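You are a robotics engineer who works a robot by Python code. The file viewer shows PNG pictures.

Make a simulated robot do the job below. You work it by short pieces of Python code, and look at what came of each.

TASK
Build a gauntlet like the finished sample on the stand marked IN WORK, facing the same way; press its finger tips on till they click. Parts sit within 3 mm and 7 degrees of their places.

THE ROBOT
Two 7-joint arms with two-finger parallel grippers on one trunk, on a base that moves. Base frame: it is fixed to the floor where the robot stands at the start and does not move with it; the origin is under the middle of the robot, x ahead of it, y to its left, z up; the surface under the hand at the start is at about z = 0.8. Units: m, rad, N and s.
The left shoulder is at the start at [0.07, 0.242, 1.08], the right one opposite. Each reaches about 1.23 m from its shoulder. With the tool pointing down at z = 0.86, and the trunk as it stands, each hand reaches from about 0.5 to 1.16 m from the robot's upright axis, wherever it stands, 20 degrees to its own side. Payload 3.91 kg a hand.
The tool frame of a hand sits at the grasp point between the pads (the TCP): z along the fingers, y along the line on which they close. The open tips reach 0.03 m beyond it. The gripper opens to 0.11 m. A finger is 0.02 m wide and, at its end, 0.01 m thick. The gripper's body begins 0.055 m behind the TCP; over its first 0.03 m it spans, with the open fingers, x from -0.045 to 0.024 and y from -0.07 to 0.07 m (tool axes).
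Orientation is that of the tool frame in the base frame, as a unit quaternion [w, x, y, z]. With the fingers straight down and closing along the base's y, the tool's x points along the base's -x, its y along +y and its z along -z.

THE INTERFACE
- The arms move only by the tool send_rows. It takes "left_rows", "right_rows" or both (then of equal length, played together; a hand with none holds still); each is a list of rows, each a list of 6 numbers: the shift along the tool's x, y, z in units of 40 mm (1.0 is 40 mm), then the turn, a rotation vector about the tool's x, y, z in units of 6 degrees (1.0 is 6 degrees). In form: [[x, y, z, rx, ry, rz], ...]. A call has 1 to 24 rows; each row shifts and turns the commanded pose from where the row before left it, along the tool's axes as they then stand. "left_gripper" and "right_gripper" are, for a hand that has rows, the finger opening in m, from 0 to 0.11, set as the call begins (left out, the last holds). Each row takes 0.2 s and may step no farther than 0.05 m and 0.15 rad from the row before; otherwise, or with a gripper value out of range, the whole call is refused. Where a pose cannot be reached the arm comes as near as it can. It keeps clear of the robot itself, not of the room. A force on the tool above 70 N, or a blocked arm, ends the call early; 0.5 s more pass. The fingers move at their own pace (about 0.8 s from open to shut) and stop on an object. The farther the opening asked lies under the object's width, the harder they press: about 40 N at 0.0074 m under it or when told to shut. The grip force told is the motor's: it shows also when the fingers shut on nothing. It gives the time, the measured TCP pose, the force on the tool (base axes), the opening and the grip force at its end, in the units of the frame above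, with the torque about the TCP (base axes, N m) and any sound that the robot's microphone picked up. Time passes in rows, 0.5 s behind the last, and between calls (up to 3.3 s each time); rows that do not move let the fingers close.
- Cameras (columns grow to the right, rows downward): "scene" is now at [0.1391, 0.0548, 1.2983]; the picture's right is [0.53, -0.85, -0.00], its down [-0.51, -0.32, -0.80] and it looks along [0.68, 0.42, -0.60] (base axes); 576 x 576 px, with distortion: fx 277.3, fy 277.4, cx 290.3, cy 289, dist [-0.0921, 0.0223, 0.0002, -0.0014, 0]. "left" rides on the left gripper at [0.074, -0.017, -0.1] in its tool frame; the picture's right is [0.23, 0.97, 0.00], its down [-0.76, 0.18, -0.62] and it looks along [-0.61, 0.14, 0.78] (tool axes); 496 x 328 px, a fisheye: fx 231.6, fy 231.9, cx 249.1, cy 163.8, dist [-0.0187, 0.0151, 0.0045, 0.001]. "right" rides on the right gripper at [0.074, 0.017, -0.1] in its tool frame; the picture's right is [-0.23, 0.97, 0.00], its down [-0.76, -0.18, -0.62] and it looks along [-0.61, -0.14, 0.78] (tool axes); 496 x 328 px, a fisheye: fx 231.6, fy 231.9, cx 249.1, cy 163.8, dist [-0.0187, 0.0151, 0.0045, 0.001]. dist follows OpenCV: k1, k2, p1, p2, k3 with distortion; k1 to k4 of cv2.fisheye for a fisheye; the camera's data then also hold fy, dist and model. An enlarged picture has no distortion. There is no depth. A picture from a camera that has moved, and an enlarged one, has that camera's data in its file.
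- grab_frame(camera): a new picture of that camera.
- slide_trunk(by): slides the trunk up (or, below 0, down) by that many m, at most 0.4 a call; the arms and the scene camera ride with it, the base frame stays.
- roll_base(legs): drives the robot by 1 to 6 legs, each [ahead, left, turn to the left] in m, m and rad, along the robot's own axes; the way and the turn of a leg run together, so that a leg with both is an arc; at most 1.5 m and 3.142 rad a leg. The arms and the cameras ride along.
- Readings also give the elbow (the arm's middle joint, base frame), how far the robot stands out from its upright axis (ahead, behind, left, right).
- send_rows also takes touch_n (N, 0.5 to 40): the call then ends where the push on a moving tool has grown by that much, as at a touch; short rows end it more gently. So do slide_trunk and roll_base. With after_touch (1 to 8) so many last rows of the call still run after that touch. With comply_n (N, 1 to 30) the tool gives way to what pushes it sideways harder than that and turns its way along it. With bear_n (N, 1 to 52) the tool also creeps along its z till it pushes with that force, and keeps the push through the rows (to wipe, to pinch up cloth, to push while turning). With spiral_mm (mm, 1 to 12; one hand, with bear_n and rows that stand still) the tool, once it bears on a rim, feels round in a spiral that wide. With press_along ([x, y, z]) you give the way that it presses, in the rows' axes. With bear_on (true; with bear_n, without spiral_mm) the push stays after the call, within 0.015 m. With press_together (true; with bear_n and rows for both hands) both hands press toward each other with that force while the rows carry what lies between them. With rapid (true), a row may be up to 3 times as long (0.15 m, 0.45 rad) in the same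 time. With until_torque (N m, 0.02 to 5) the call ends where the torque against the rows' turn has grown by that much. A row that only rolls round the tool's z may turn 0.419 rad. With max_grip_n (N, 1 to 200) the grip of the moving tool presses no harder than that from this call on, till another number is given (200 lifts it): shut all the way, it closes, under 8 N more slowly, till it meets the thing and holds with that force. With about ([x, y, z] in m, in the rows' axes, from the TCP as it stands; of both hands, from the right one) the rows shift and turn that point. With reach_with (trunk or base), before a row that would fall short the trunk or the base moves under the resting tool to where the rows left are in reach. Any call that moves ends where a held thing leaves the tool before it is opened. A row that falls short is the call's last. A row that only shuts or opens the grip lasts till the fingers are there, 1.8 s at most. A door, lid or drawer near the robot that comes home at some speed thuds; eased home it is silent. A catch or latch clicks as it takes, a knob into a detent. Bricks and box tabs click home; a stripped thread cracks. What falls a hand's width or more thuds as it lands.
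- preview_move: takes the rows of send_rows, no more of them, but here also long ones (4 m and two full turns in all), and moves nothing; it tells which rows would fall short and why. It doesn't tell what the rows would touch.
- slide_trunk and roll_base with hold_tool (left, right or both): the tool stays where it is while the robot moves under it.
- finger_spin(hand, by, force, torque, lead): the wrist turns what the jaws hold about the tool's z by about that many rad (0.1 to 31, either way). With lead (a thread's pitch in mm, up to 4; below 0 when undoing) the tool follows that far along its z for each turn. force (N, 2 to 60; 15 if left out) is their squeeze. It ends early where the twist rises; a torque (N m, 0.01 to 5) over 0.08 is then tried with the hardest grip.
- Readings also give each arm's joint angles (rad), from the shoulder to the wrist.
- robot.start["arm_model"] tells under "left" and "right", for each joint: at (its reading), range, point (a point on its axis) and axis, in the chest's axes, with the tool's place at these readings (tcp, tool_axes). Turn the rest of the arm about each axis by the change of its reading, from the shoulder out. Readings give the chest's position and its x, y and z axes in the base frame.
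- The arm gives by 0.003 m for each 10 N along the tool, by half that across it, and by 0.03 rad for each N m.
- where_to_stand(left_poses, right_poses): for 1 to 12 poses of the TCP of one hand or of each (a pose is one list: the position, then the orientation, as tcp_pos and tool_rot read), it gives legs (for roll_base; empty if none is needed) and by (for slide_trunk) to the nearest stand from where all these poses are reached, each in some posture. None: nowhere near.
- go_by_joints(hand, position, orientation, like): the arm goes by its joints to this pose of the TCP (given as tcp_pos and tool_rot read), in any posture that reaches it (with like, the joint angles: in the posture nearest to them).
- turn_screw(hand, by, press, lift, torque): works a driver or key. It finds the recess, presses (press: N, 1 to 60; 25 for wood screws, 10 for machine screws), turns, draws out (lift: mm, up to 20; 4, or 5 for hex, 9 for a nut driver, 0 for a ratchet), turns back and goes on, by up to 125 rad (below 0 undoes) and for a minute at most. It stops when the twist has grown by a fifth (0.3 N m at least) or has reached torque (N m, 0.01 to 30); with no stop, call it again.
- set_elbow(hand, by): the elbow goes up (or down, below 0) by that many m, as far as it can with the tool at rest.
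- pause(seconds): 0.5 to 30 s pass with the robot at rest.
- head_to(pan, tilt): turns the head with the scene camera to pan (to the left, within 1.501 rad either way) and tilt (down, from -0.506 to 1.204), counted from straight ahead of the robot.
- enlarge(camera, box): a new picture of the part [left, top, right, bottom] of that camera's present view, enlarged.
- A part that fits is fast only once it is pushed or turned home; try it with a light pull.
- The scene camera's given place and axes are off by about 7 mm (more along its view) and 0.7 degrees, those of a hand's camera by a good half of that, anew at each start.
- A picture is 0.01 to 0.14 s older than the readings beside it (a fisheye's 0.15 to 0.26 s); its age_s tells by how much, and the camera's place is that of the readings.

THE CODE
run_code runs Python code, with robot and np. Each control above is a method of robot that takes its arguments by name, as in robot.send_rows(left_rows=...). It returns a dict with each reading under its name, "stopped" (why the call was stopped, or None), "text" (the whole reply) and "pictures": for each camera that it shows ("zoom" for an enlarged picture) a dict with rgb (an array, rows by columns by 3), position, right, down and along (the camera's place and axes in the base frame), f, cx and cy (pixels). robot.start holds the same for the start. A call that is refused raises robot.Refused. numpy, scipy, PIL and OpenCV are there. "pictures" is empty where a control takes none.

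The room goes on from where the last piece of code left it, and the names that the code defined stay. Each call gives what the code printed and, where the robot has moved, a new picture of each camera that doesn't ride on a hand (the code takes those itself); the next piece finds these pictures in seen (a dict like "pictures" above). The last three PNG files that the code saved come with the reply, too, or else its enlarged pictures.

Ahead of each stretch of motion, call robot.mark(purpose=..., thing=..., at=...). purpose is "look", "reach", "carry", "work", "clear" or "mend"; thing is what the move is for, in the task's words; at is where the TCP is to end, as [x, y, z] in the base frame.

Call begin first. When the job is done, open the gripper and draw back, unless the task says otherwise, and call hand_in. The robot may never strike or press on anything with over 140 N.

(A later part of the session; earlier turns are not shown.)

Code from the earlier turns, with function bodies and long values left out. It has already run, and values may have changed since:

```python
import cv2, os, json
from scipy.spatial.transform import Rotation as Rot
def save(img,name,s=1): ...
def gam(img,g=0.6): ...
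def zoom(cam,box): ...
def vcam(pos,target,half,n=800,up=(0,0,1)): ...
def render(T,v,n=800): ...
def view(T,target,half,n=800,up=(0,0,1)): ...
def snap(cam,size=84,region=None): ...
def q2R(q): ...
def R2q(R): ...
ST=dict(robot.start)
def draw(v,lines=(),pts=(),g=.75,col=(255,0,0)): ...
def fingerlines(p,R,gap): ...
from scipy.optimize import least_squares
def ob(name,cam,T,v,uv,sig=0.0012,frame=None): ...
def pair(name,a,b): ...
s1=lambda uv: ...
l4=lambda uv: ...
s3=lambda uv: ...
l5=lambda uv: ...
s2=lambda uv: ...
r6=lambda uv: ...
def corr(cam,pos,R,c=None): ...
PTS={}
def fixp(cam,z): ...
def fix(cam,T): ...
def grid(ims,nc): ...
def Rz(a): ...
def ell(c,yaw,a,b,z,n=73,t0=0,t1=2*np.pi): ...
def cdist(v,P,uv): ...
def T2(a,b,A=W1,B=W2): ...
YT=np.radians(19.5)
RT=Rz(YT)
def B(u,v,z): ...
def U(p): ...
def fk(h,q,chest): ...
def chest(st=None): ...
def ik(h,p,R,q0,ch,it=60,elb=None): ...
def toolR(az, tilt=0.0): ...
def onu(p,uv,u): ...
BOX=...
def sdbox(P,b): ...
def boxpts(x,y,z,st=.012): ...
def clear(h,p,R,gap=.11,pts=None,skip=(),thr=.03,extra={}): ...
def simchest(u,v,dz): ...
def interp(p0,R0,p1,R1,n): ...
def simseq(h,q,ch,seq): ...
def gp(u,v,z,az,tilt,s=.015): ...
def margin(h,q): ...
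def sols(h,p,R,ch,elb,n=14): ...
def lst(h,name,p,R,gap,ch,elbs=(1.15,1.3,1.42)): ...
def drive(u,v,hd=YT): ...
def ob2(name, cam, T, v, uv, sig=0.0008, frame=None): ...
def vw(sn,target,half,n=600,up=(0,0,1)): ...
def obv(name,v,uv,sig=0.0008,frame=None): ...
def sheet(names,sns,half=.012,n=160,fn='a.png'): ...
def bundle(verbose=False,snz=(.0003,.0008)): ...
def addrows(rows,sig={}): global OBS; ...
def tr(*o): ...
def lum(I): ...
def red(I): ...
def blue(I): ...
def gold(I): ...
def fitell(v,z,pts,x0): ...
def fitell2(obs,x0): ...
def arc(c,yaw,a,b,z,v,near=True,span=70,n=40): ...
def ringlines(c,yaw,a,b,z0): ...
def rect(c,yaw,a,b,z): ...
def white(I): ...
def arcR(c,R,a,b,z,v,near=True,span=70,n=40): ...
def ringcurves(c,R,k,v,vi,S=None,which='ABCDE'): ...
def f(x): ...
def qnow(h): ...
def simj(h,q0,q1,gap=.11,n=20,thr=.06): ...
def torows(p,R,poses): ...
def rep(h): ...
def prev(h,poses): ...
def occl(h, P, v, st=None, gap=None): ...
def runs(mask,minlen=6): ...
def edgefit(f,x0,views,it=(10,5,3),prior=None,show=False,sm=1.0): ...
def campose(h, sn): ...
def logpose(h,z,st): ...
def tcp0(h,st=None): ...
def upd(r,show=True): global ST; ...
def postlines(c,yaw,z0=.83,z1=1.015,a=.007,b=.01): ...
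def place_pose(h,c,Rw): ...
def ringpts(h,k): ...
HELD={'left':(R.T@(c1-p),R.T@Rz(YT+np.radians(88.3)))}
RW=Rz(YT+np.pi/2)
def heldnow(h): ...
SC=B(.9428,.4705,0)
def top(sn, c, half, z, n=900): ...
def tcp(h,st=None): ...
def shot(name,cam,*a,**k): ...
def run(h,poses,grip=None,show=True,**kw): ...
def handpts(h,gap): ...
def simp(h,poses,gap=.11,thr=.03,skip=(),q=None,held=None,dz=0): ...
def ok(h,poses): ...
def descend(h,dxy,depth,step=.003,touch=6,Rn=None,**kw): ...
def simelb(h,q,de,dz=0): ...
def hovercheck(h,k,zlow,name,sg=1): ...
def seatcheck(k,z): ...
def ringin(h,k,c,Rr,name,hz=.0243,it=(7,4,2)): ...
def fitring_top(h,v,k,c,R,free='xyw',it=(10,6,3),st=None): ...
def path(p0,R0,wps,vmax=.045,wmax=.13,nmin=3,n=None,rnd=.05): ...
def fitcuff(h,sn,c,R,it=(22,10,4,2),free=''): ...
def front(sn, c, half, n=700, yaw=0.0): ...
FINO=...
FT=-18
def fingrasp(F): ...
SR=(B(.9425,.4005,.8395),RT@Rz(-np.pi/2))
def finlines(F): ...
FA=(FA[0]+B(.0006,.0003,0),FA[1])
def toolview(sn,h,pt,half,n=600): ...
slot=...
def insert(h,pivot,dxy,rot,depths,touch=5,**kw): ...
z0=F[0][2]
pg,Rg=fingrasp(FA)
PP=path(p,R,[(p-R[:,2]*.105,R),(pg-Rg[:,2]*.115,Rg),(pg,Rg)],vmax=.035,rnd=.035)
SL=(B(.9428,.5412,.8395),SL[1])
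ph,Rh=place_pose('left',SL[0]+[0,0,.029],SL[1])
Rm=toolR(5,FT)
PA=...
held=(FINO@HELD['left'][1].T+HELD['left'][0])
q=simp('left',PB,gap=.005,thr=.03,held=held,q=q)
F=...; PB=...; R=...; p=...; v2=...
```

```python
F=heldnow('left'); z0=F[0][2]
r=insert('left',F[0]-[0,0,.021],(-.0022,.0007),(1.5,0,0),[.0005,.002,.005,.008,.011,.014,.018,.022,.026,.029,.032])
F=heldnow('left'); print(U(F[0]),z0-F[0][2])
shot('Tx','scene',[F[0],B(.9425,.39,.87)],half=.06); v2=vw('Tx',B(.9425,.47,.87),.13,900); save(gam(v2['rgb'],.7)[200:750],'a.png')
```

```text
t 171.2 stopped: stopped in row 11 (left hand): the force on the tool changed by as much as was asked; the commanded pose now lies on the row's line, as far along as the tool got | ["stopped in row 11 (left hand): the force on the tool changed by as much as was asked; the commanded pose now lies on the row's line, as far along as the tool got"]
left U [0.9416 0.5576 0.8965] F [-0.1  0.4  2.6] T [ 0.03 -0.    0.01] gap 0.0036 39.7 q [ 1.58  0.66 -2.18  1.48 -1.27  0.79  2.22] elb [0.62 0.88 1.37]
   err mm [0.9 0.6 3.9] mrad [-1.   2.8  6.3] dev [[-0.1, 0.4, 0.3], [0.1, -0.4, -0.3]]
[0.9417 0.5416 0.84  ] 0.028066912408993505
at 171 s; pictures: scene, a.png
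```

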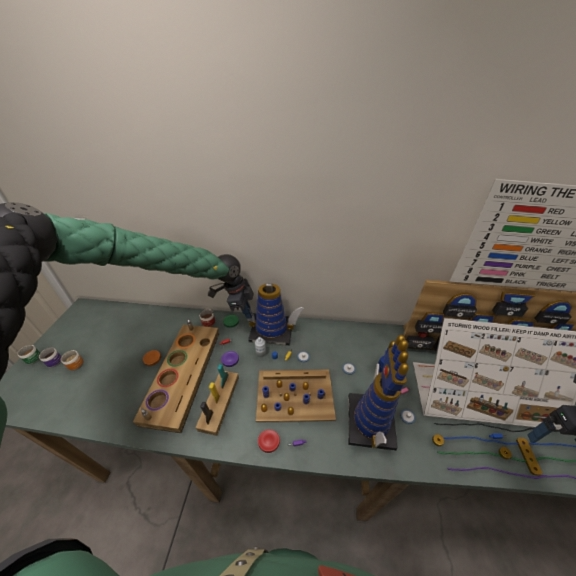

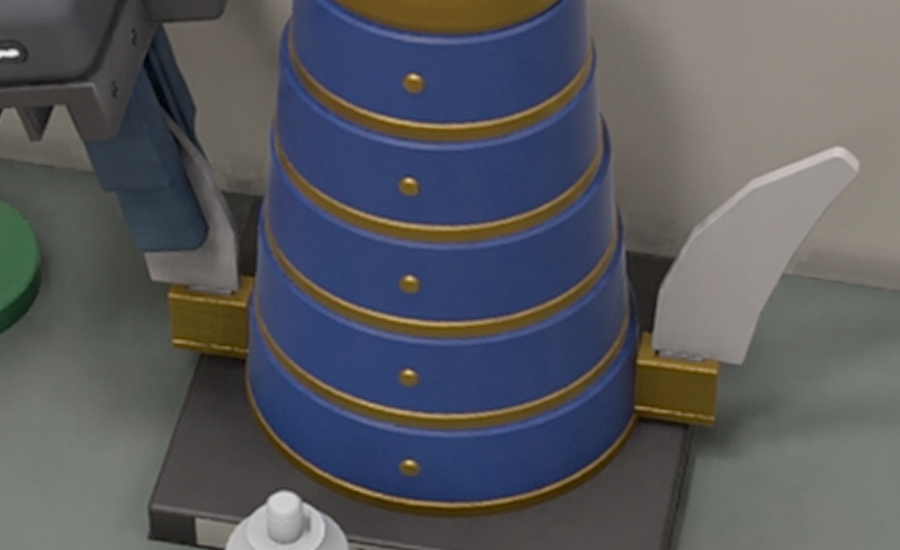

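```python
for k in('pegP','pegR','pegM','pegI','pegT'): print(k,U(PTS[k]))
PG=np.array([PTS[k] for k in('pegP','pegR','pegM','pegI')]); d=np.polyfit(np.arange(4),U(PG)[:,:2],1); print(d[0],np.linalg.norm(d[0]),np.degrees(np.arctan2(d[0][1],d[0][0])))
PYAW=np.arctan2(d[0][1],d[0][0]); PC=PG.mean(0); PC[2]=.7982; PF=(PC,RT@Rz(PYAW))  # x toward the thumb, y = gem side
print(U(PC))
a=front('T0',PC+PF[1]@[.008,-.0115,.066],.075,750,yaw=PYAW+np.pi/2); b=front('L15',PC+PF[1]@[.008,.0115,.066],.075,750,yaw=PYAW-np.pi/2)
def gridl(im,half,off=(0,0)):
    im=np.ascontiguousarray(im); n=im.shape[0]; s=n/2/half
    for k in range(-10,11):
        x=int(round((n-1)/2+(k*.01-off[0])*s)); y=int(round((n-1)/2-(k*.01+.06-off[1])*s))
        cv2.line(im,(x,0),(x,12),(255,255,0),1); cv2.putText(im,str(k*10),(x-8,24),0,.35,(255,255,0)); cv2.line(im,(0,y),(12,y),(255,255,0),1); cv2.putText(im,str(k*10+60),(14,y+4),0,.35,(255,255,0))
    return im
c=front('R1',PC+PF[1]@[.008,.0115,.066],.075,750,yaw=PYAW-np.pi/2)
save(np.hstack([gridl(gam(a['rgb'],.65),.075,(.008,.066)),gridl(gam(c['rgb'],.65),.075,(-.008,.066))]),'a.png')
```

```text
pegP [0.7927 0.086  0.9104]
pegR [0.8073 0.0693 0.9208]
pegM [0.821  0.0524 0.9307]
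pegI [0.8354 0.0356 0.9208]
pegT [0.8524 0.0153 0.8694]
[ 0.0142 -0.0168] 0.02198698904041386 -49.81833360992298
[0.8141 0.0608 0.7982]
at 171 s; pictures: a.png
```

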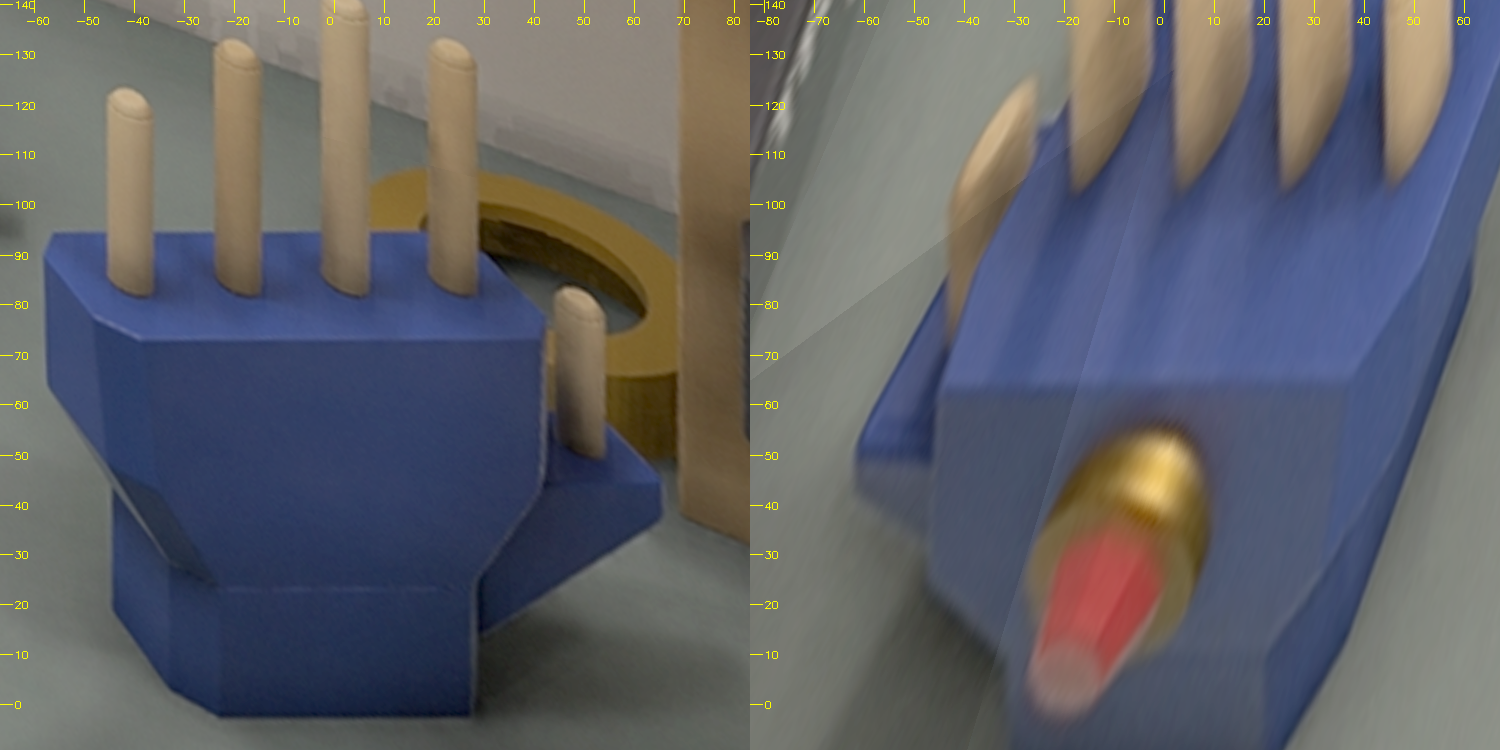

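```python
BOX['finL']=(.938,.947,.532,.592,.8,.93); del BOX['palm']
p,R=tcp('left'); azp=np.degrees(PYAW)
pg,Rg=PC+PF[1]@[-.029,0,.055+.03],toolR(azp,0); pL=pg+[0,0,.085]
PP=path(p,R,[(p-R[:,2]*.115,R),(B(.82,.50,1.07),None),(B(.80,.20,1.06),None),(pL+[0,0,.05],Rg),(pL,Rg)],rnd=.05); q=simp('left',PP,gap=.05,thr=.05,skip=('finL',))
q=simp('left',path(pL,Rg,[(pg,Rg)]),gap=.05,q=q,thr=.05)
PALM=np.vstack([boxpts((-.031,.031),(-.014,.014),(0,.026)),boxpts((-.045,.045),(-.014,.021),(.04,.076)),boxpts((.045,.069),(-.008,.008),(.035,.072))])
sv=HELD['left']; HELD['left']=(Rg.T@(PC-pg),Rg.T@PF[1]); ph,Rh=place_pose('left',SC+[0,0,1.034],RW)
P1=path(pg,Rg,[(pg+B(0,.01,.13),Rg),(B(.84,.28,1.16),None),(ph+[0,0,.05],Rh),(ph,Rh)],rnd=.06); simp('left',P1,gap=.028,q=q,thr=.05,held=PALM@HELD['left'][1].T+HELD['left'][0],skip=('table',)); HELD['left']=sv
```

```text
22 rows; q [ 1.59 -0.   -2.03  1.49 -1.51  1.1   0.6 ] margin 0.4 q6min 0.82 elb [0.72 0.52 1.38] {'fing-wall': (45, 0), 'fing-stack': (16, 0), 'fing-stack2': (26, 0), 'fing-stack3': (17, 4), 'body-wall': (28, 0), 'body-stack2': (35, 0), 'body-stack3': (20, 0), 'neck-wall': (48, 0), 'wrist-wall': (39, 0), 'fore-wall': (46, 0), 'fing-post': (46, 4), 'body-sampleT': (22, 18), 'cam-board': (38, 20), 'body-sample': (43, 21)}
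3 rows; q [ 1.5  -0.04 -2.09  1.41 -1.56  1.04  0.59] margin 0.36 q6min 1.04 elb [0.71 0.51 1.33] {'fing-sampleF': (50, 0), 'body-sample': (33, 1), 'body-sampleT': (38, 0), 'cam-board': (38, 0), 'body-sampleF': (18, 2), 'cam-boardF': (22, 2), 'wrist-sampleT': (49, 1), 'fore-sampleH': (45, 2), 'fore-sampleT': (20, 2)}
23 rows; q [ 1.88  0.5  -2.18  1.59 -1.27  1.12  2.51] margin 0.37 q6min 1.05 elb [0.65 0.79 1.52] {'fing-sampleF': (45, 1), 'body-sample': (33, 0), 'body-sampleF': (31, 0), 'body-sampleT': (25, 3), 'cam-board': (39, 0), 'cam-boardF': (27, 0), 'wrist-sampleT': (48, 0), 'fore-sampleH': (46, 0), 'fore-sampleT': (27, 0), 'held-sampleF': (36, 2), 'held-card0': (32, 0), 'held-card1': (39, 0), 'held-board': (43, 0), 'held-boardF': (25, 0), 'body-wall': (27, 21), 'wrist-wall': (37, 21), 'neck-wall': (46, 21), 'fore-wall': (44, 21), 'held-post': (10, 22), 'held-stack3': (37, 22)}
at 171 s; pictures: none, as the robot has not moved
```

```python
PP=path(p,R,[(p-R[:,2]*.115,R),(B(.81,.50,1.08),None),(B(.83,.20,1.05),Rg),(pL+[0,0,.03],Rg),(pL,Rg)],rnd=.05); q=simp('left',PP,gap=.05,thr=.04,skip=('finL',))
if len(PP)<=24 and ok('left',PP):
    robot.mark(purpose='clear',thing='left fin',at=list(p-R[:,2]*.1))
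    run('left',[(p,R)],grip=.046,show=False)
    robot.mark(purpose='reach',thing='palm',at=list(pg))
    run('left',PP)
    PEGX={'P':(-.033,.1122),'R':(-.011,.1226),'M':(.011,.1325),'I':(.033,.1226),'T':(.0595,.0712)}
    def palmlines(F):
        T=lambda P:F[0]+np.array(P,float)@F[1].T
        o=[T([(-.039,.014,.076),(.039,.014,.076),(.045,.008,.076),(.045,-.008,.076),(.039,-.014,.076),(-.039,-.014,.076),(-.045,-.008,.076),(-.045,.008,.076),(-.039,.014,.076)]),T([(-.025,.014,0),(.025,.014,0),(.031,.008,0),(.031,-.008,0),(.025,-.014,0),(-.025,-.014,0),(-.031,-.008,0),(-.031,.008,0),(-.025,.014,0)])]
        return o+[T(ell((x,0),0,.00375,.00375,z-.0025,25)) for x,z in PEGX.values()]
    shot('L24','left',region=[170,10,330,220]); p,R=tcp('left'); v=vw('L24',PC+[0,0,.09],.075,800,R[:,0]); save(draw(v,palmlines(PF)+fingerlines(p,R,.046)),'a.png')
```

```text
24 rows; q [ 1.59 -0.   -2.03  1.49 -1.51  1.11  0.6 ] margin 0.4 q6min 0.82 elb [0.72 0.53 1.38] {'fing-stack': (21, 0), 'fing-stack2': (28, 0), 'body-wall': (28, 0), 'body-stack3': (21, 0), 'wrist-wall': (39, 0), 'fing-stack3': (20, 4), 'body-sampleT': (30, 21), 'cam-board': (38, 23)}
t 177.3 stopped: None | []
left U [0.7932 0.0841 0.9682] F [-0.5  0.1  0.4] T [0.   0.   0.02] gap 0.0464 0.0 q [ 1.6   0.   -2.03  1.52 -1.53  1.1   0.64] elb [0.71 0.54 1.39]
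   err mm [-2.1  1.1  0. ] mrad [-0.7 -1.2 -0.2] dev [[-1.9, 0.9, 0.2], [-0.2, 0.2, -0.2], [2.1, -1.1, -0.0]]
at 177 s; pictures: scene, a.png
```

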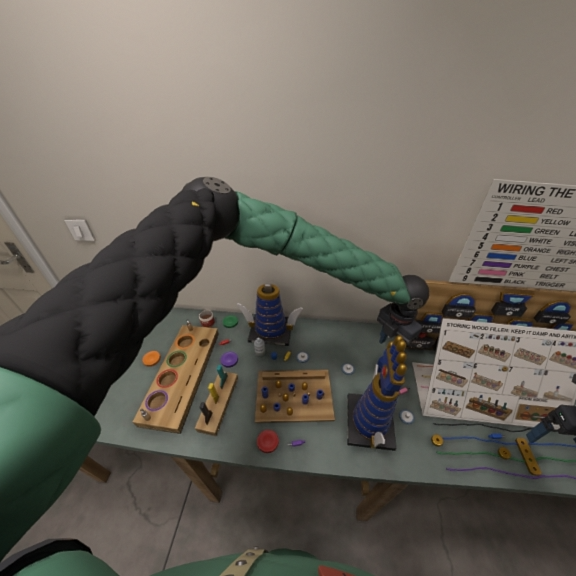

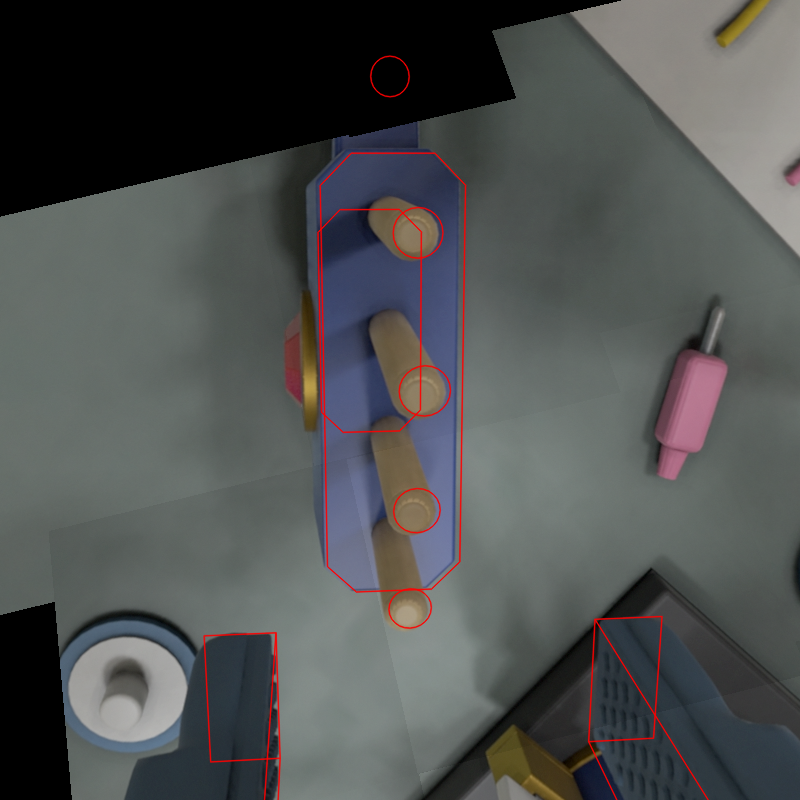

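```python
PF=(PC+PF[1]@[0,.0005,0],PF[1]); pg=PF[0]+PF[1]@[-.029,0,.085]
PP=path(*tcp('left'),[(pg,Rg)],vmax=.02)
r=run('left',PP,touch_n=6); p,R=tcp('left')
if not r['stopped'] and np.linalg.norm(p-pg)<.003:
    run('left',[(p,R)],grip=0.0,max_grip_n=45)
    shot('L25','left',region=[150,0,360,220]); p,R=tcp('left'); v=vw('L25',PC+[0,0,.09],.075,800,R[:,0]); save(draw(v,palmlines(PF)+fingerlines(p,R,ST['left_finger_gap'])),'a.png'); print(R.T@(PF[0]-p))
```

```text
t 181.0 stopped: None | []
left U [0.796  0.0823 0.8838] F [1.6 0.5 0.1] T [-0.    0.02  0.  ] gap 0.0464 0.0 q [ 1.5  -0.03 -2.08  1.43 -1.59  1.05  0.62] elb [0.71 0.52 1.33]
   err mm [ 0.2 -1.   0.6] mrad [-0.6 -1.6 -0.5] dev [[-0.1, -0.6, 0.3], [0.6, -1.3, 0.9], [-0.2, 1.0, -0.6]]
t 181.8 stopped: None | []
left U [0.7962 0.0818 0.8839] F [-0.5 -0.2  1.6] T [-0.   -0.04 -0.04] gap 0.0296 40.0 q [ 1.5  -0.03 -2.08  1.42 -1.59  1.05  0.61] elb [0.71 0.52 1.33]
   err mm [ 0.2 -0.5  0. ] mrad [ 0.2 -0.6  0.7] dev [[0.2, -0.2, 0.9], [0.2, -0.8, -0.9], [-0.2, 0.5, -0.0]]
[ 0.0274 -0.0005  0.0857]
at 182 s; pictures: scene, a.png
```

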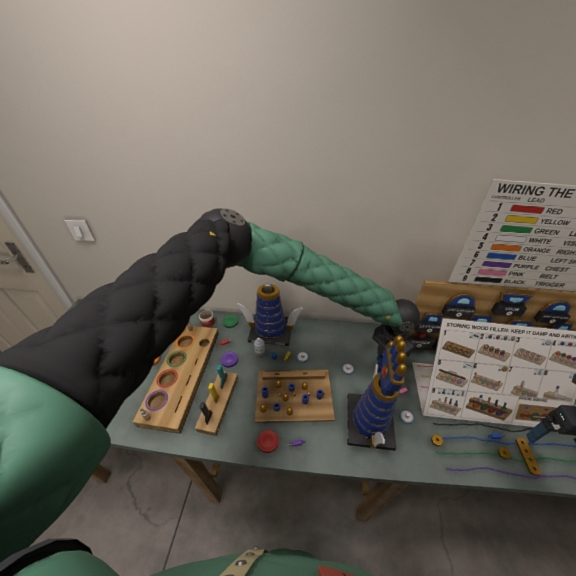

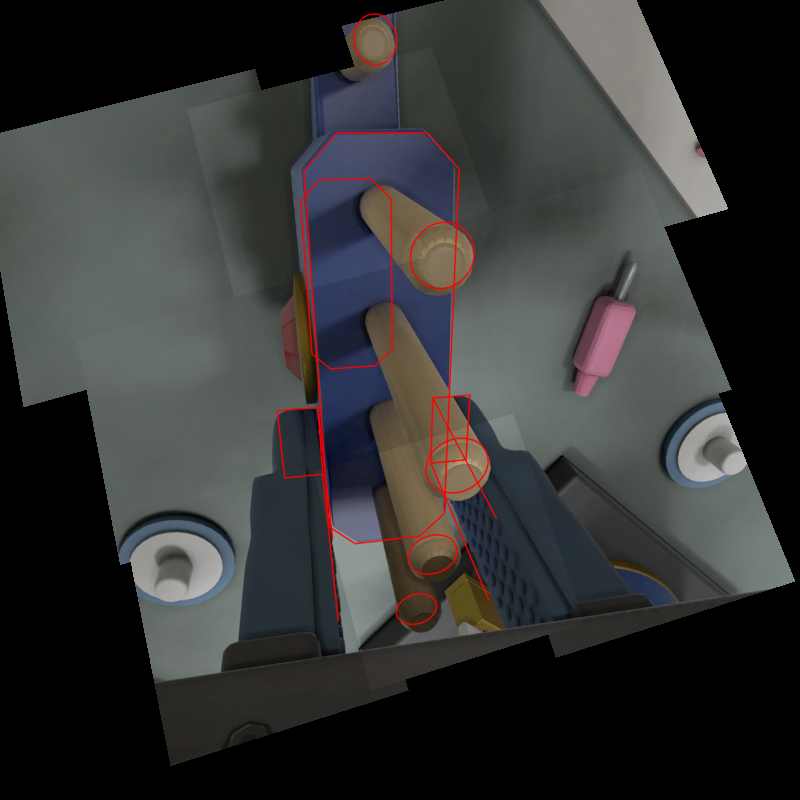

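```python
p,R=tcp('left'); o=R.T@(PF[0]-p); o[1]=0; HELD['left']=(o,np.diag([1,-1,-1.]))
print(np.degrees(Rot.from_matrix((R.T@PF[1]).T@HELD['left'][1]).as_rotvec()))
SC=B(.9425,.4708,0); ph,Rh=place_pose('left',SC+[0,0,1.033],RW)
P1=path(p,R,[(p+B(.003,.012,.12),R),(B(.85,.28,1.16),None),(ph+[0,0,.05],Rh),(ph,Rh)],rnd=.06); simp('left',P1,gap=.03,thr=.035,held=PALM@HELD['left'][1].T+HELD['left'][0],skip=('table',))
robot.mark(purpose='carry',thing='palm',at=list(ph-[0,0,.037]))
if len(P1)<=24 and ok('left',P1):
    run('left',P1)
    F=heldnow('left'); shot('L26','left',region=[170,10,330,200]); shot('Tx','scene',[F[0]+[0,0,.01]],half=.05)
    p,R=tcp('left'); v=vw('L26',F[0]+[0,0,.0],.06,800,R[:,0]); v2=vw('Tx',F[0]+[0,0,.005],.06,800)
    cf=[ell(SC,YT+np.pi/2,.0356,.0312,.9958),ell(SC,YT+np.pi/2,.0228,.02,.9958),rect(SC,YT,.006,.01,1.0212)]
    save(np.hstack([draw(v,palmlines(F)+cf),draw(v2,palmlines(F)[:2]+cf)]),'a.png')
```

```text
[ 0.0815 -0.0999  0.0135]
23 rows; q [ 1.86  0.52 -2.15  1.6  -1.3   1.14  2.52] margin 0.38 q6min 1.06 elb [0.65 0.79 1.51] {'body-sample': (34, 0), 'body-sampleF': (32, 0), 'cam-boardF': (26, 0), 'fore-sampleT': (28, 0), 'held-card0': (33, 0), 'held-boardF': (25, 0), 'body-sampleT': (29, 3), 'body-wall': (27, 21), 'held-post': (9, 22)}
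t 186.9 stopped: None | []
left U [0.9427 0.444  1.1182] F [-0.8  0.4 -1.4] T [-0.01 -0.01 -0.03] gap 0.0296 40.0 q [ 1.89  0.51 -2.17  1.62 -1.29  1.13  2.53] elb [0.64 0.8  1.52]
   err mm [ 0.2  0.7 -0.5] mrad [-1.8  2.1 -1.8] dev [[-0.1, 0.2, -0.5], [0.3, 0.5, -0.1], [-0.2, -0.7, 0.5]]
at 187 s; pictures: scene, a.png
```

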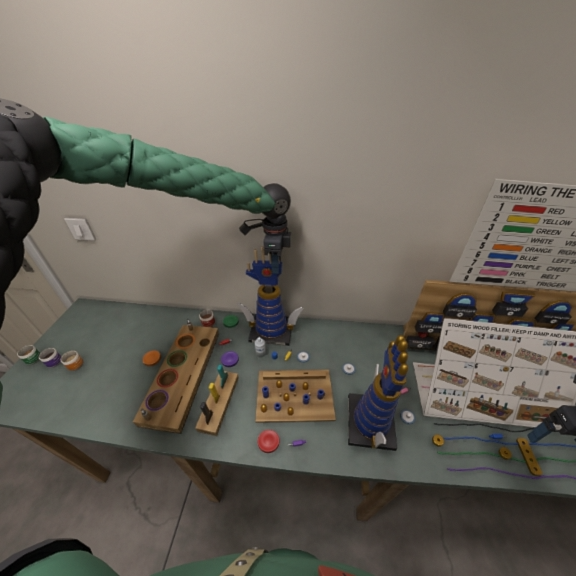

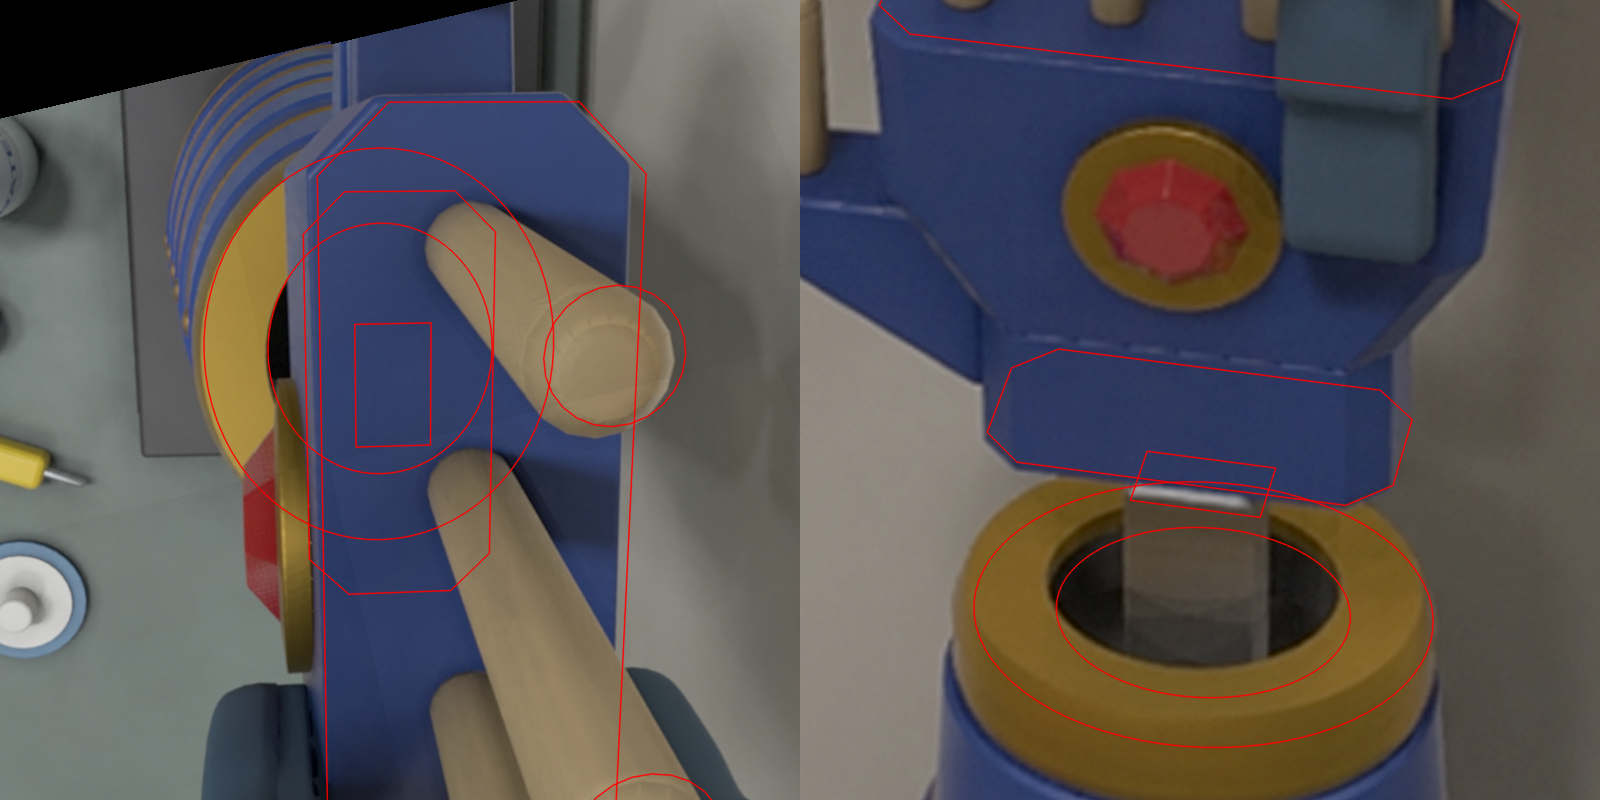

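```python
sc=B(.627,.1305,0)
Vs=[vw(sn,sc+[0,0,.99],.05,480) for sn in('T0','T1','L2')]+[vw('T9',SC+[0,0,.99],.05,480)]
ims=[draw(v,[ell(sc if i<3 else SC,YT+(np.radians(-2) if i<3 else np.pi/2),.0356,.0312,.999),ell(sc if i<3 else SC,YT+(np.radians(-2) if i<3 else np.pi/2),.0228,.02,.999)]) for i,v in enumerate(Vs)]
save(np.hstack(ims),'a.png')
```

```text
at 187 s; pictures: a.png
```

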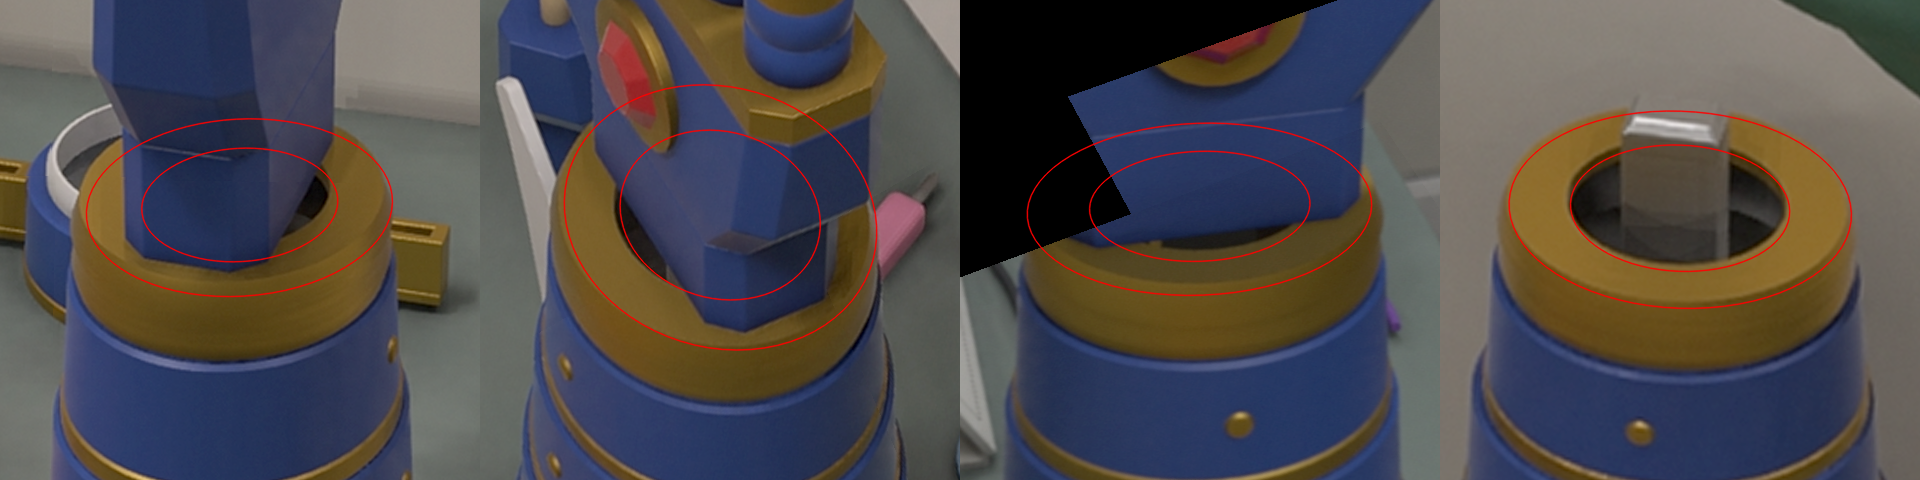

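```python
es=fitell2([(Vs[0],[(76,210),(130,262),(230,280),(330,245),(384,185),(365,143),(100,152)]),(Vs[1],[(75,190),(112,275),(190,332),(260,348),(350,320),(391,235),(110,120)]),(Vs[2],[(100,262),(230,283),(340,265),(410,225),(415,190)])],[*sc[:2],YT,.0356,.0312,1.0])
pts=[(129,203),(160,245),(240,263),(315,245),(345,207),(320,165),(155,165)]
s=least_squares(lambda x:cdist(Vs[3],ell(B(.9422,x[0],0),YT+np.pi/2,.0228,.02,x[1],300),pts),[.471,1.0],x_scale=.001); print(s.x,s.fun)
# rivets
for nm,o in [('s4',[(Vs[1],(86,367)),(Vs[2],(279,425))])]: print(nm,tr(*o))
print('work rivet',onu(Vs[3],(199,433),.9422-.0345))
```

```text
[0.6269 0.1323 1.0026] yaw -2.0 ab [0.0366 0.0307] 3.5
[0.4712 1.0006] [ 1.3686 -0.0223  2.5961  3.7093  1.9132  1.2732  5.8145]
s4 (array([0.6279, 0.1669, 0.9692]), array([0.4, 0.4]))
work rivet [0.9077 0.4721 0.9666]
at 187 s; pictures: none, as the robot has not moved
```

```python
F=heldnow('left'); z0=F[0][2]
r=insert('left',F[0],(.0009,-.0007),(0,0,0),[.001,.004,.007,.009,.011,.014,.018,.022,.026,.030,.033,.036,.038],touch=7)
F=heldnow('left'); print(U(F[0]),z0-F[0][2])
shot('Tx','scene',[F[0]+[0,0,.01]],half=.05); v2=vw('Tx',F[0]+[0,0,.015],.06,700); save(gam(v2['rgb'],.65),'a.png')
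```

```text
t 188.8 stopped: stopped in row 7 (left hand): the force on the tool changed by as much as was asked; the commanded pose now lies on the row's line, as far along as the tool got | ["stopped in row 7 (left hand): the force on the tool changed by as much as was asked; the commanded pose now lies on the row's line, as far along as the tool got"]
left U [0.9447 0.4418 1.1101] F [-1.5 -0.3 -0.2] T [-0.01  0.08  0.02] gap 0.0296 39.9 q [ 1.87  0.5  -2.17  1.61 -1.29  1.13  2.53] elb [0.65 0.8  1.51]
   err mm [ 1.1 -1.5 30. ] mrad [ 5.2  7.5 -0.7] dev [[0.1, 0.1, 0.4], [-0.1, -0.1, -0.4]]
[0.944  0.4696 1.0245] 0.007862091443708863
at 189 s; pictures: scene, a.png
```

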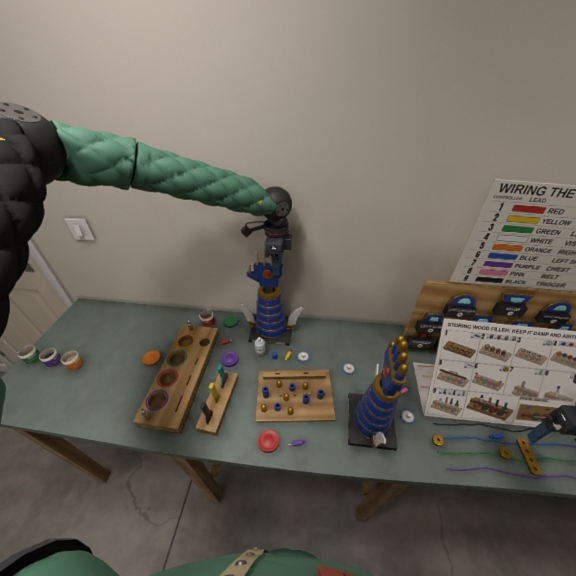

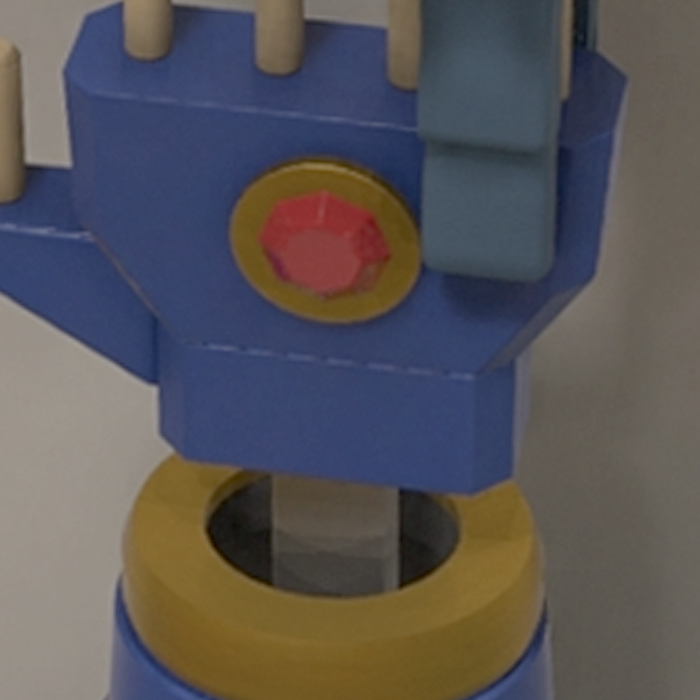

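```python
shot('L27','left',region=[170,10,330,200]); p,R=tcp('left'); v=vw('L27',F[0]+[0,0,.01],.06,800,R[:,0])
cf=[ell(SC,YT+np.pi/2,.0356,.0312,1.0005),ell(SC,YT+np.pi/2,.0228,.02,1.0005)]
G=(F[0]+F[1]@[0,.0013,0],F[1])
save(draw(v,palmlines(G)[:1]+palmlines(G)[2:]+cf+fingerlines(p,R,.0296)),'a.png'); print(U(G[0]))
```

```text
[0.9427 0.4696 1.0246]
at 189 s; pictures: a.png
```

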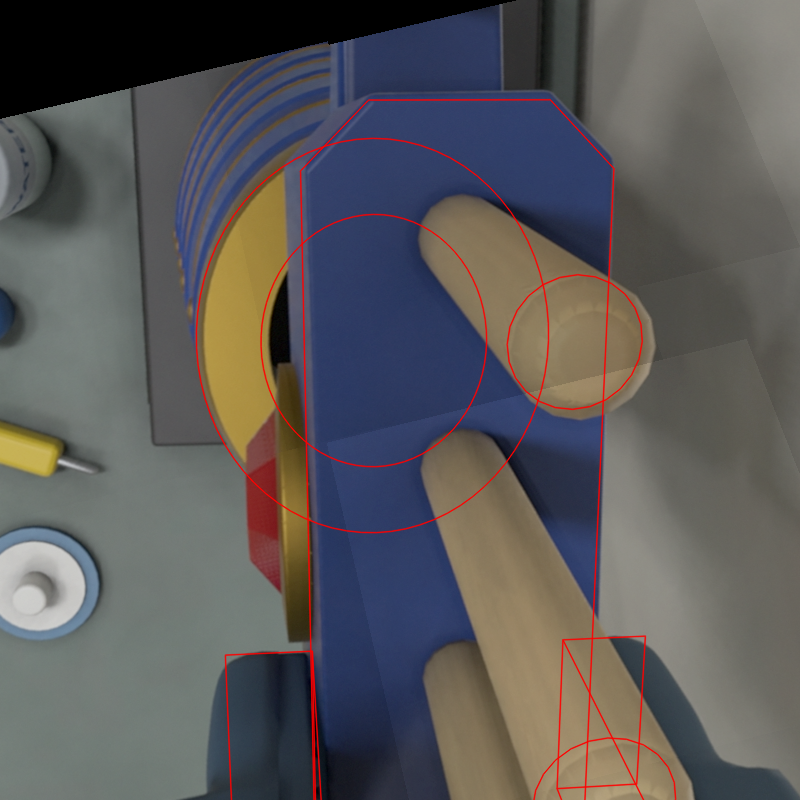

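```python
F=heldnow('left'); z0=F[0][2]
r=insert('left',F[0],(.0006,.0017),(0,0,0),[-.0005,0,.002,.004,.007,.011,.015,.019,.022,.025,.028,.030],touch=8)
F=heldnow('left'); print(U(F[0]),z0-F[0][2])
shot('Tx','scene',[F[0]+[0,0,.01]],half=.05); v2=vw('Tx',F[0]+[0,0,.015],.06,700); save(gam(v2['rgb'],.65),'a.png')
```

```text
t 190.3 stopped: stopped in row 5 (left hand): the force on the tool changed by as much as was asked; the commanded pose now lies on the row's line, as far along as the tool got | ["stopped in row 5 (left hand): the force on the tool changed by as much as was asked; the commanded pose now lies on the row's line, as far along as the tool got"]
left U [0.9443 0.4445 1.1085] F [-4.  -1.2 -2. ] T [-0.12  0.28  0.05] gap 0.0296 40.4 q [ 1.87  0.5  -2.16  1.6  -1.28  1.13  2.52] elb [0.65 0.8  1.51]
   err mm [-1.   1.  28.3] mrad [-8.3  5.9  1.1] dev [[-0.1, 0.3, 0.4], [0.1, -0.3, -0.4]]
[0.943  0.4715 1.0226] 0.0019065608343262763
at 190 s; pictures: scene, a.png
```

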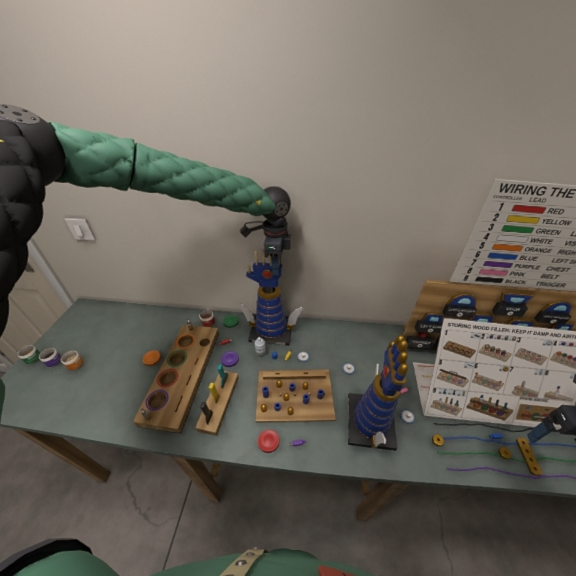

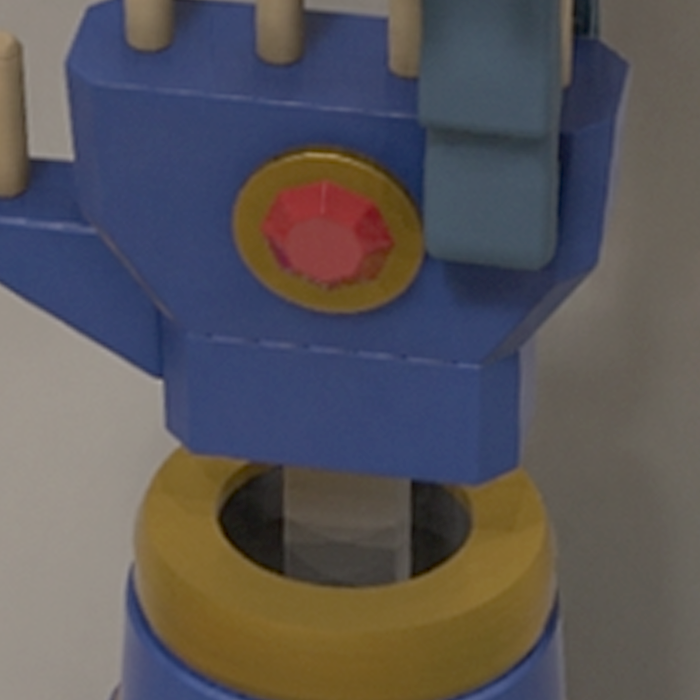

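```python
import inspect
print(rep('left'))
print(BOX)
```

```text
left U [0.9443 0.4445 1.1085] F [-4.  -1.2 -2. ] T [-0.12  0.28  0.05] gap 0.0296 40.4 q [ 1.87  0.5  -2.16  1.6  -1.28  1.13  2.52] elb [0.65 0.8  1.51]
None
{'table': (0.478, 1.017, -1.2, 1.35, 0.76, 0.8), 'wall': (1.027, 1.2, -2, 2, 0, 2.5), 'sample': (0.565, 0.69, 0.078, 0.182, 0.8, 0.995), 'sampleH': (0.58, 0.672, 0.112, 0.15, 0.99, 1.152), 'sampleF': (0.505, 0.75, 0.12, 0.14, 0.8, 0.925), 'card0': (0.64, 0.85, -0.455, -0.028, 0.8, 0.86), 'card1': (0.67, 0.83, -0.455, -0.028, 0.86, 0.94), 'card2': (0.7, 0.81, -0.455, -0.028, 0.94, 1.09), 'board': (0.905, 0.918, -0.6, 0.0, 0.8, 1.105), 'bottle': (0.816, 0.85, 0.474, 0.508, 0.8, 0.883), 'post': (0.936, 0.952, 0.461, 0.481, 0.8, 1.024), 'stand': (0.88, 1.008, 0.396, 0.546, 0.8, 0.822), 'tray': (0.6, 0.78, 0.22, 0.475, 0.8, 0.846), 'block': (0.53, 0.905, 0.68, 0.8, 0.8, 0.83), 'bolt': (0.878, 0.896, 0.751, 0.769, 0.8, 0.882), 'bolt2': (0.543, 0.561, 0.754, 0.772, 0.8, 0.882), 'knives': (0.55, 0.73, 0.545, 0.61, 0.8, 0.912), 'cup': (0.925, 0.98, 0.69, 0.745, 0.8, 0.85), 'stack': (0.89, 0.995, 0.412, 0.53, 0.8, 0.88), 'sampleT': (0.67, 0.705, 0.115, 0.15, 1.0, 1.1), 'boardF': (0.872, 0.905, -0.6, -0.012, 0.8, 1.0), 'gusset': (0.918, 1.016, -0.06, -0.034, 0.8, 1.0), 'stack2': (0.9, 0.985, 0.424, 0.518, 0.88, 0.945), 'stack3': (0.906, 0.978, 0.43, 0.512, 0.945, 0.997), 'finR': (0.938, 0.947, 0.35, 0.41, 0.8, 0.93), 'finL': (0.938, 0.947, 0.532, 0.592, 0.8, 0.93)}
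at 190 s; pictures: none, as the robot has not moved
```

```python
print(HELD['left'])
c,Rw=heldnow('left'); print(U(c), np.round(RT.T@Rw,3))
shot('P1','scene',[B(.9425,.4708,1.03)])
shot('P1L','left',[B(.9425,.4708,1.03)])
a=draw(front('P1',B(.93,.4708,1.04),.07,800))
b=draw(vw('P1L',B(.9425,.4708,1.02),.06,800))
save(np.hstack([a,b]),'a.png')
```

```text
(p0, R0, wps, vmax=0.045, wmax=0.13, nmin=3, n=None, rnd=0.05)
(array([0.0274, 0.    , 0.0857]), array([[ 1.,  0.,  0.],
       [ 0., -1.,  0.],
       [ 0.,  0., -1.]]))
[0.943  0.4715 1.0226] [[ 0.001 -1.     0.015]
 [ 1.     0.002  0.005]
 [-0.005  0.015  1.   ]]
at 190 s; pictures: a.png
```

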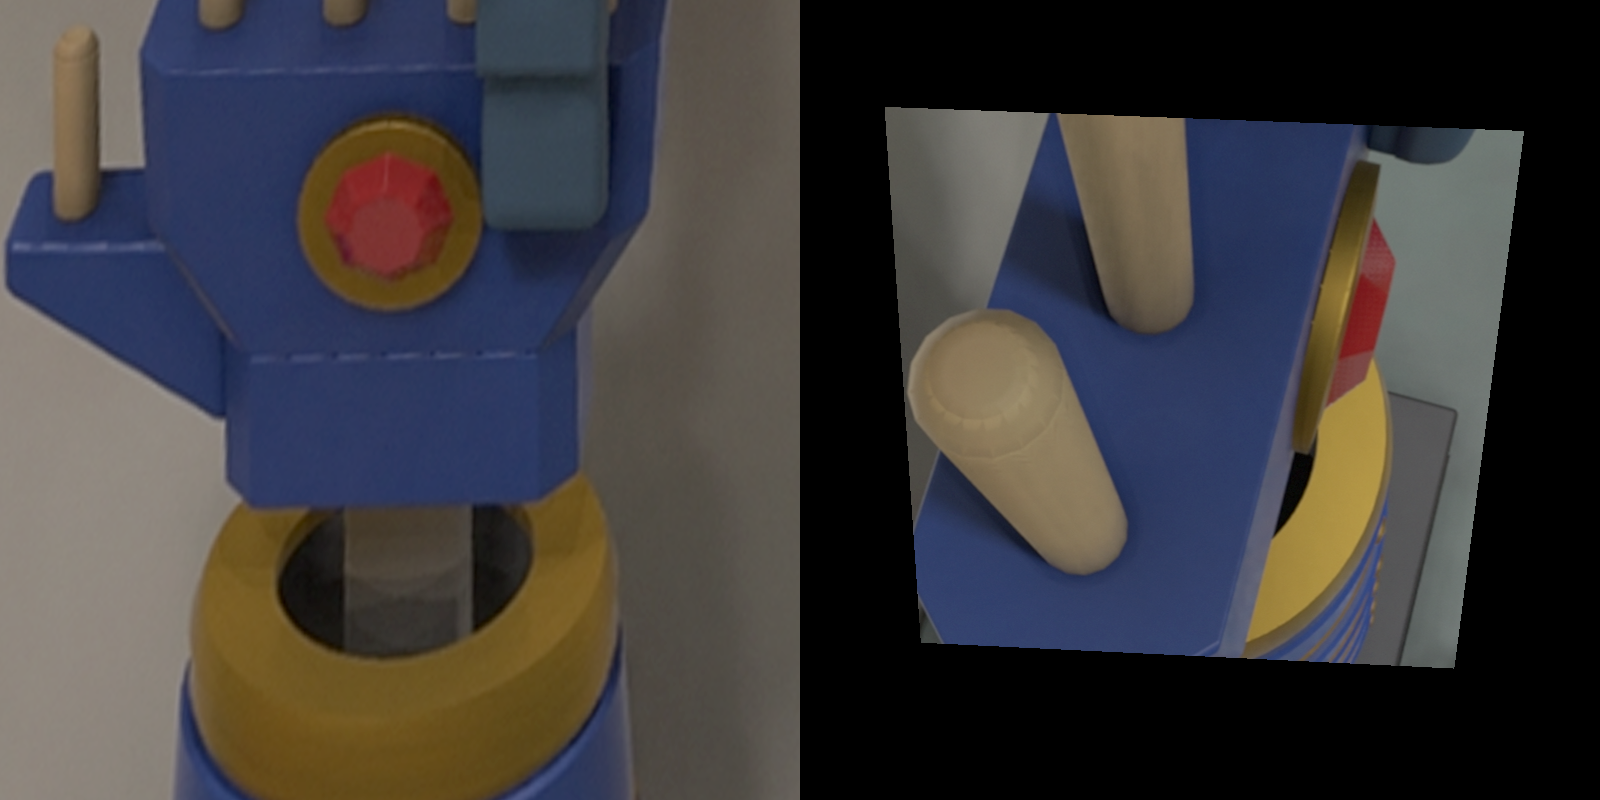

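```python
c,Rw=heldnow('left')
robot.mark(purpose='carry',thing='palm',at=list(map(float,tcp('left')[0]-[0,0,.022])))
r=insert('left',c,(-.0013,-.0003),(.29,-.86,0),[0,.002,.005,.008,.011,.014,.017,.020,.022,.024],touch=7)
c,Rw=heldnow('left'); print(U(c), np.round(RT.T@Rw,3))
shot('P2','scene',[B(.9425,.4708,1.03)])
a=draw(front('P2',B(.93,.4708,1.04),.07,800))
save(a,'a.png')
```

```text
t 191.7 stopped: stopped in row 4 (left hand): the force on the tool changed by as much as was asked; the commanded pose now lies on the row's line, as far along as the tool got | ["stopped in row 4 (left hand): the force on the tool changed by as much as was asked; the commanded pose now lies on the row's line, as far along as the tool got"]
left U [0.9425 0.4432 1.1076] F [-2.3  0.1 -2.1] T [-0.09  0.2   0.08] gap 0.0296 40.0 q [ 1.88  0.5  -2.17  1.62 -1.31  1.12  2.55] elb [0.64 0.8  1.51]
   err mm [ 0.7 -0.6 23.2] mrad [ 7.8 -5.6  3.9] dev [[0.3, 0.2, -0.2], [-0.3, -0.2, 0.2]]
[0.9428 0.4714 1.0221] [[-0.002 -1.    -0.005]
 [ 1.    -0.002 -0.008]
 [ 0.008 -0.005  1.   ]]
at 192 s; pictures: scene, a.png
```

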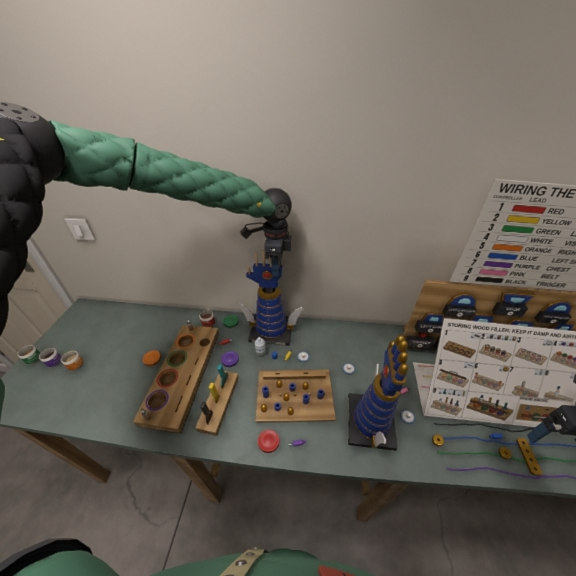

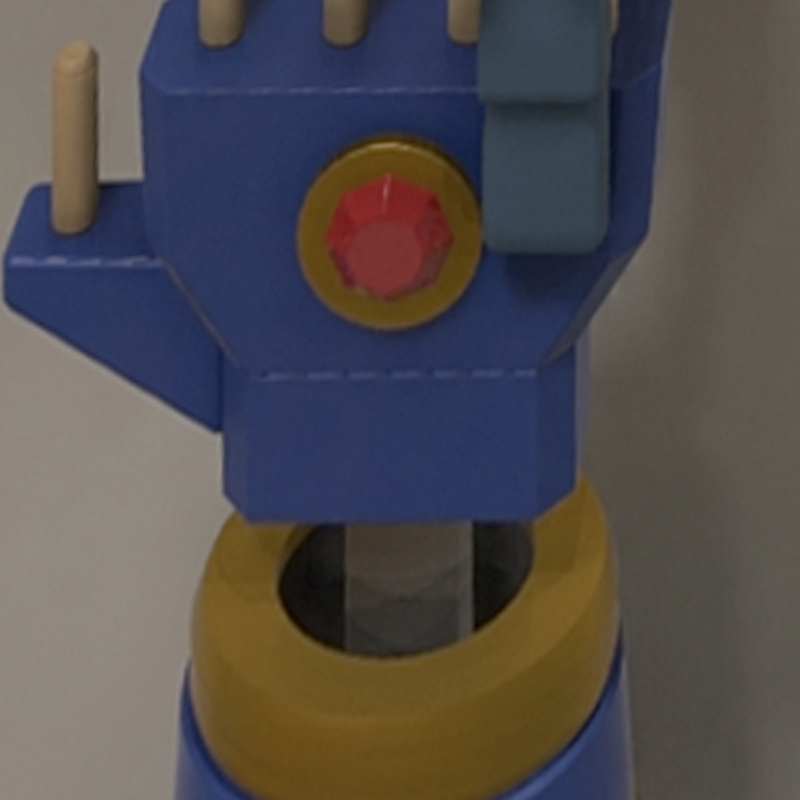

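```python
c,Rw=heldnow('left')
r=insert('left',c,(-.0012,0),(-.2,0.1,0),[0,.002,.005,.008,.011,.014,.017,.020,.022,.024],touch=11)
c,Rw=heldnow('left'); print(U(c), np.round(RT.T@Rw,3))
shot('P3','scene',[B(.9425,.4708,1.03)])
a=draw(front('P3',B(.93,.4708,1.04),.07,800))
save(a,'a.png')
```

```text
t 193.8 stopped: None | []
left U [0.9416 0.4437 1.0854] F [-2.  -0.3  3.6] T [0.17 0.24 0.07] gap 0.0296 40.1 q [ 1.85  0.5  -2.18  1.61 -1.33  1.1   2.56] elb [0.65 0.8  1.5 ]
   err mm [0.2 0.2 1.7] mrad [-0.1 -1.3  1. ] dev [[-0.4, 0.9, 0.4], [0.8, -0.5, 3.0], [-0.2, -0.2, -1.7]]
[0.9419 0.4716 0.9998] [[-0.003 -1.    -0.005]
 [ 1.    -0.003 -0.004]
 [ 0.004 -0.005  1.   ]]
at 194 s; pictures: scene, a.png
```

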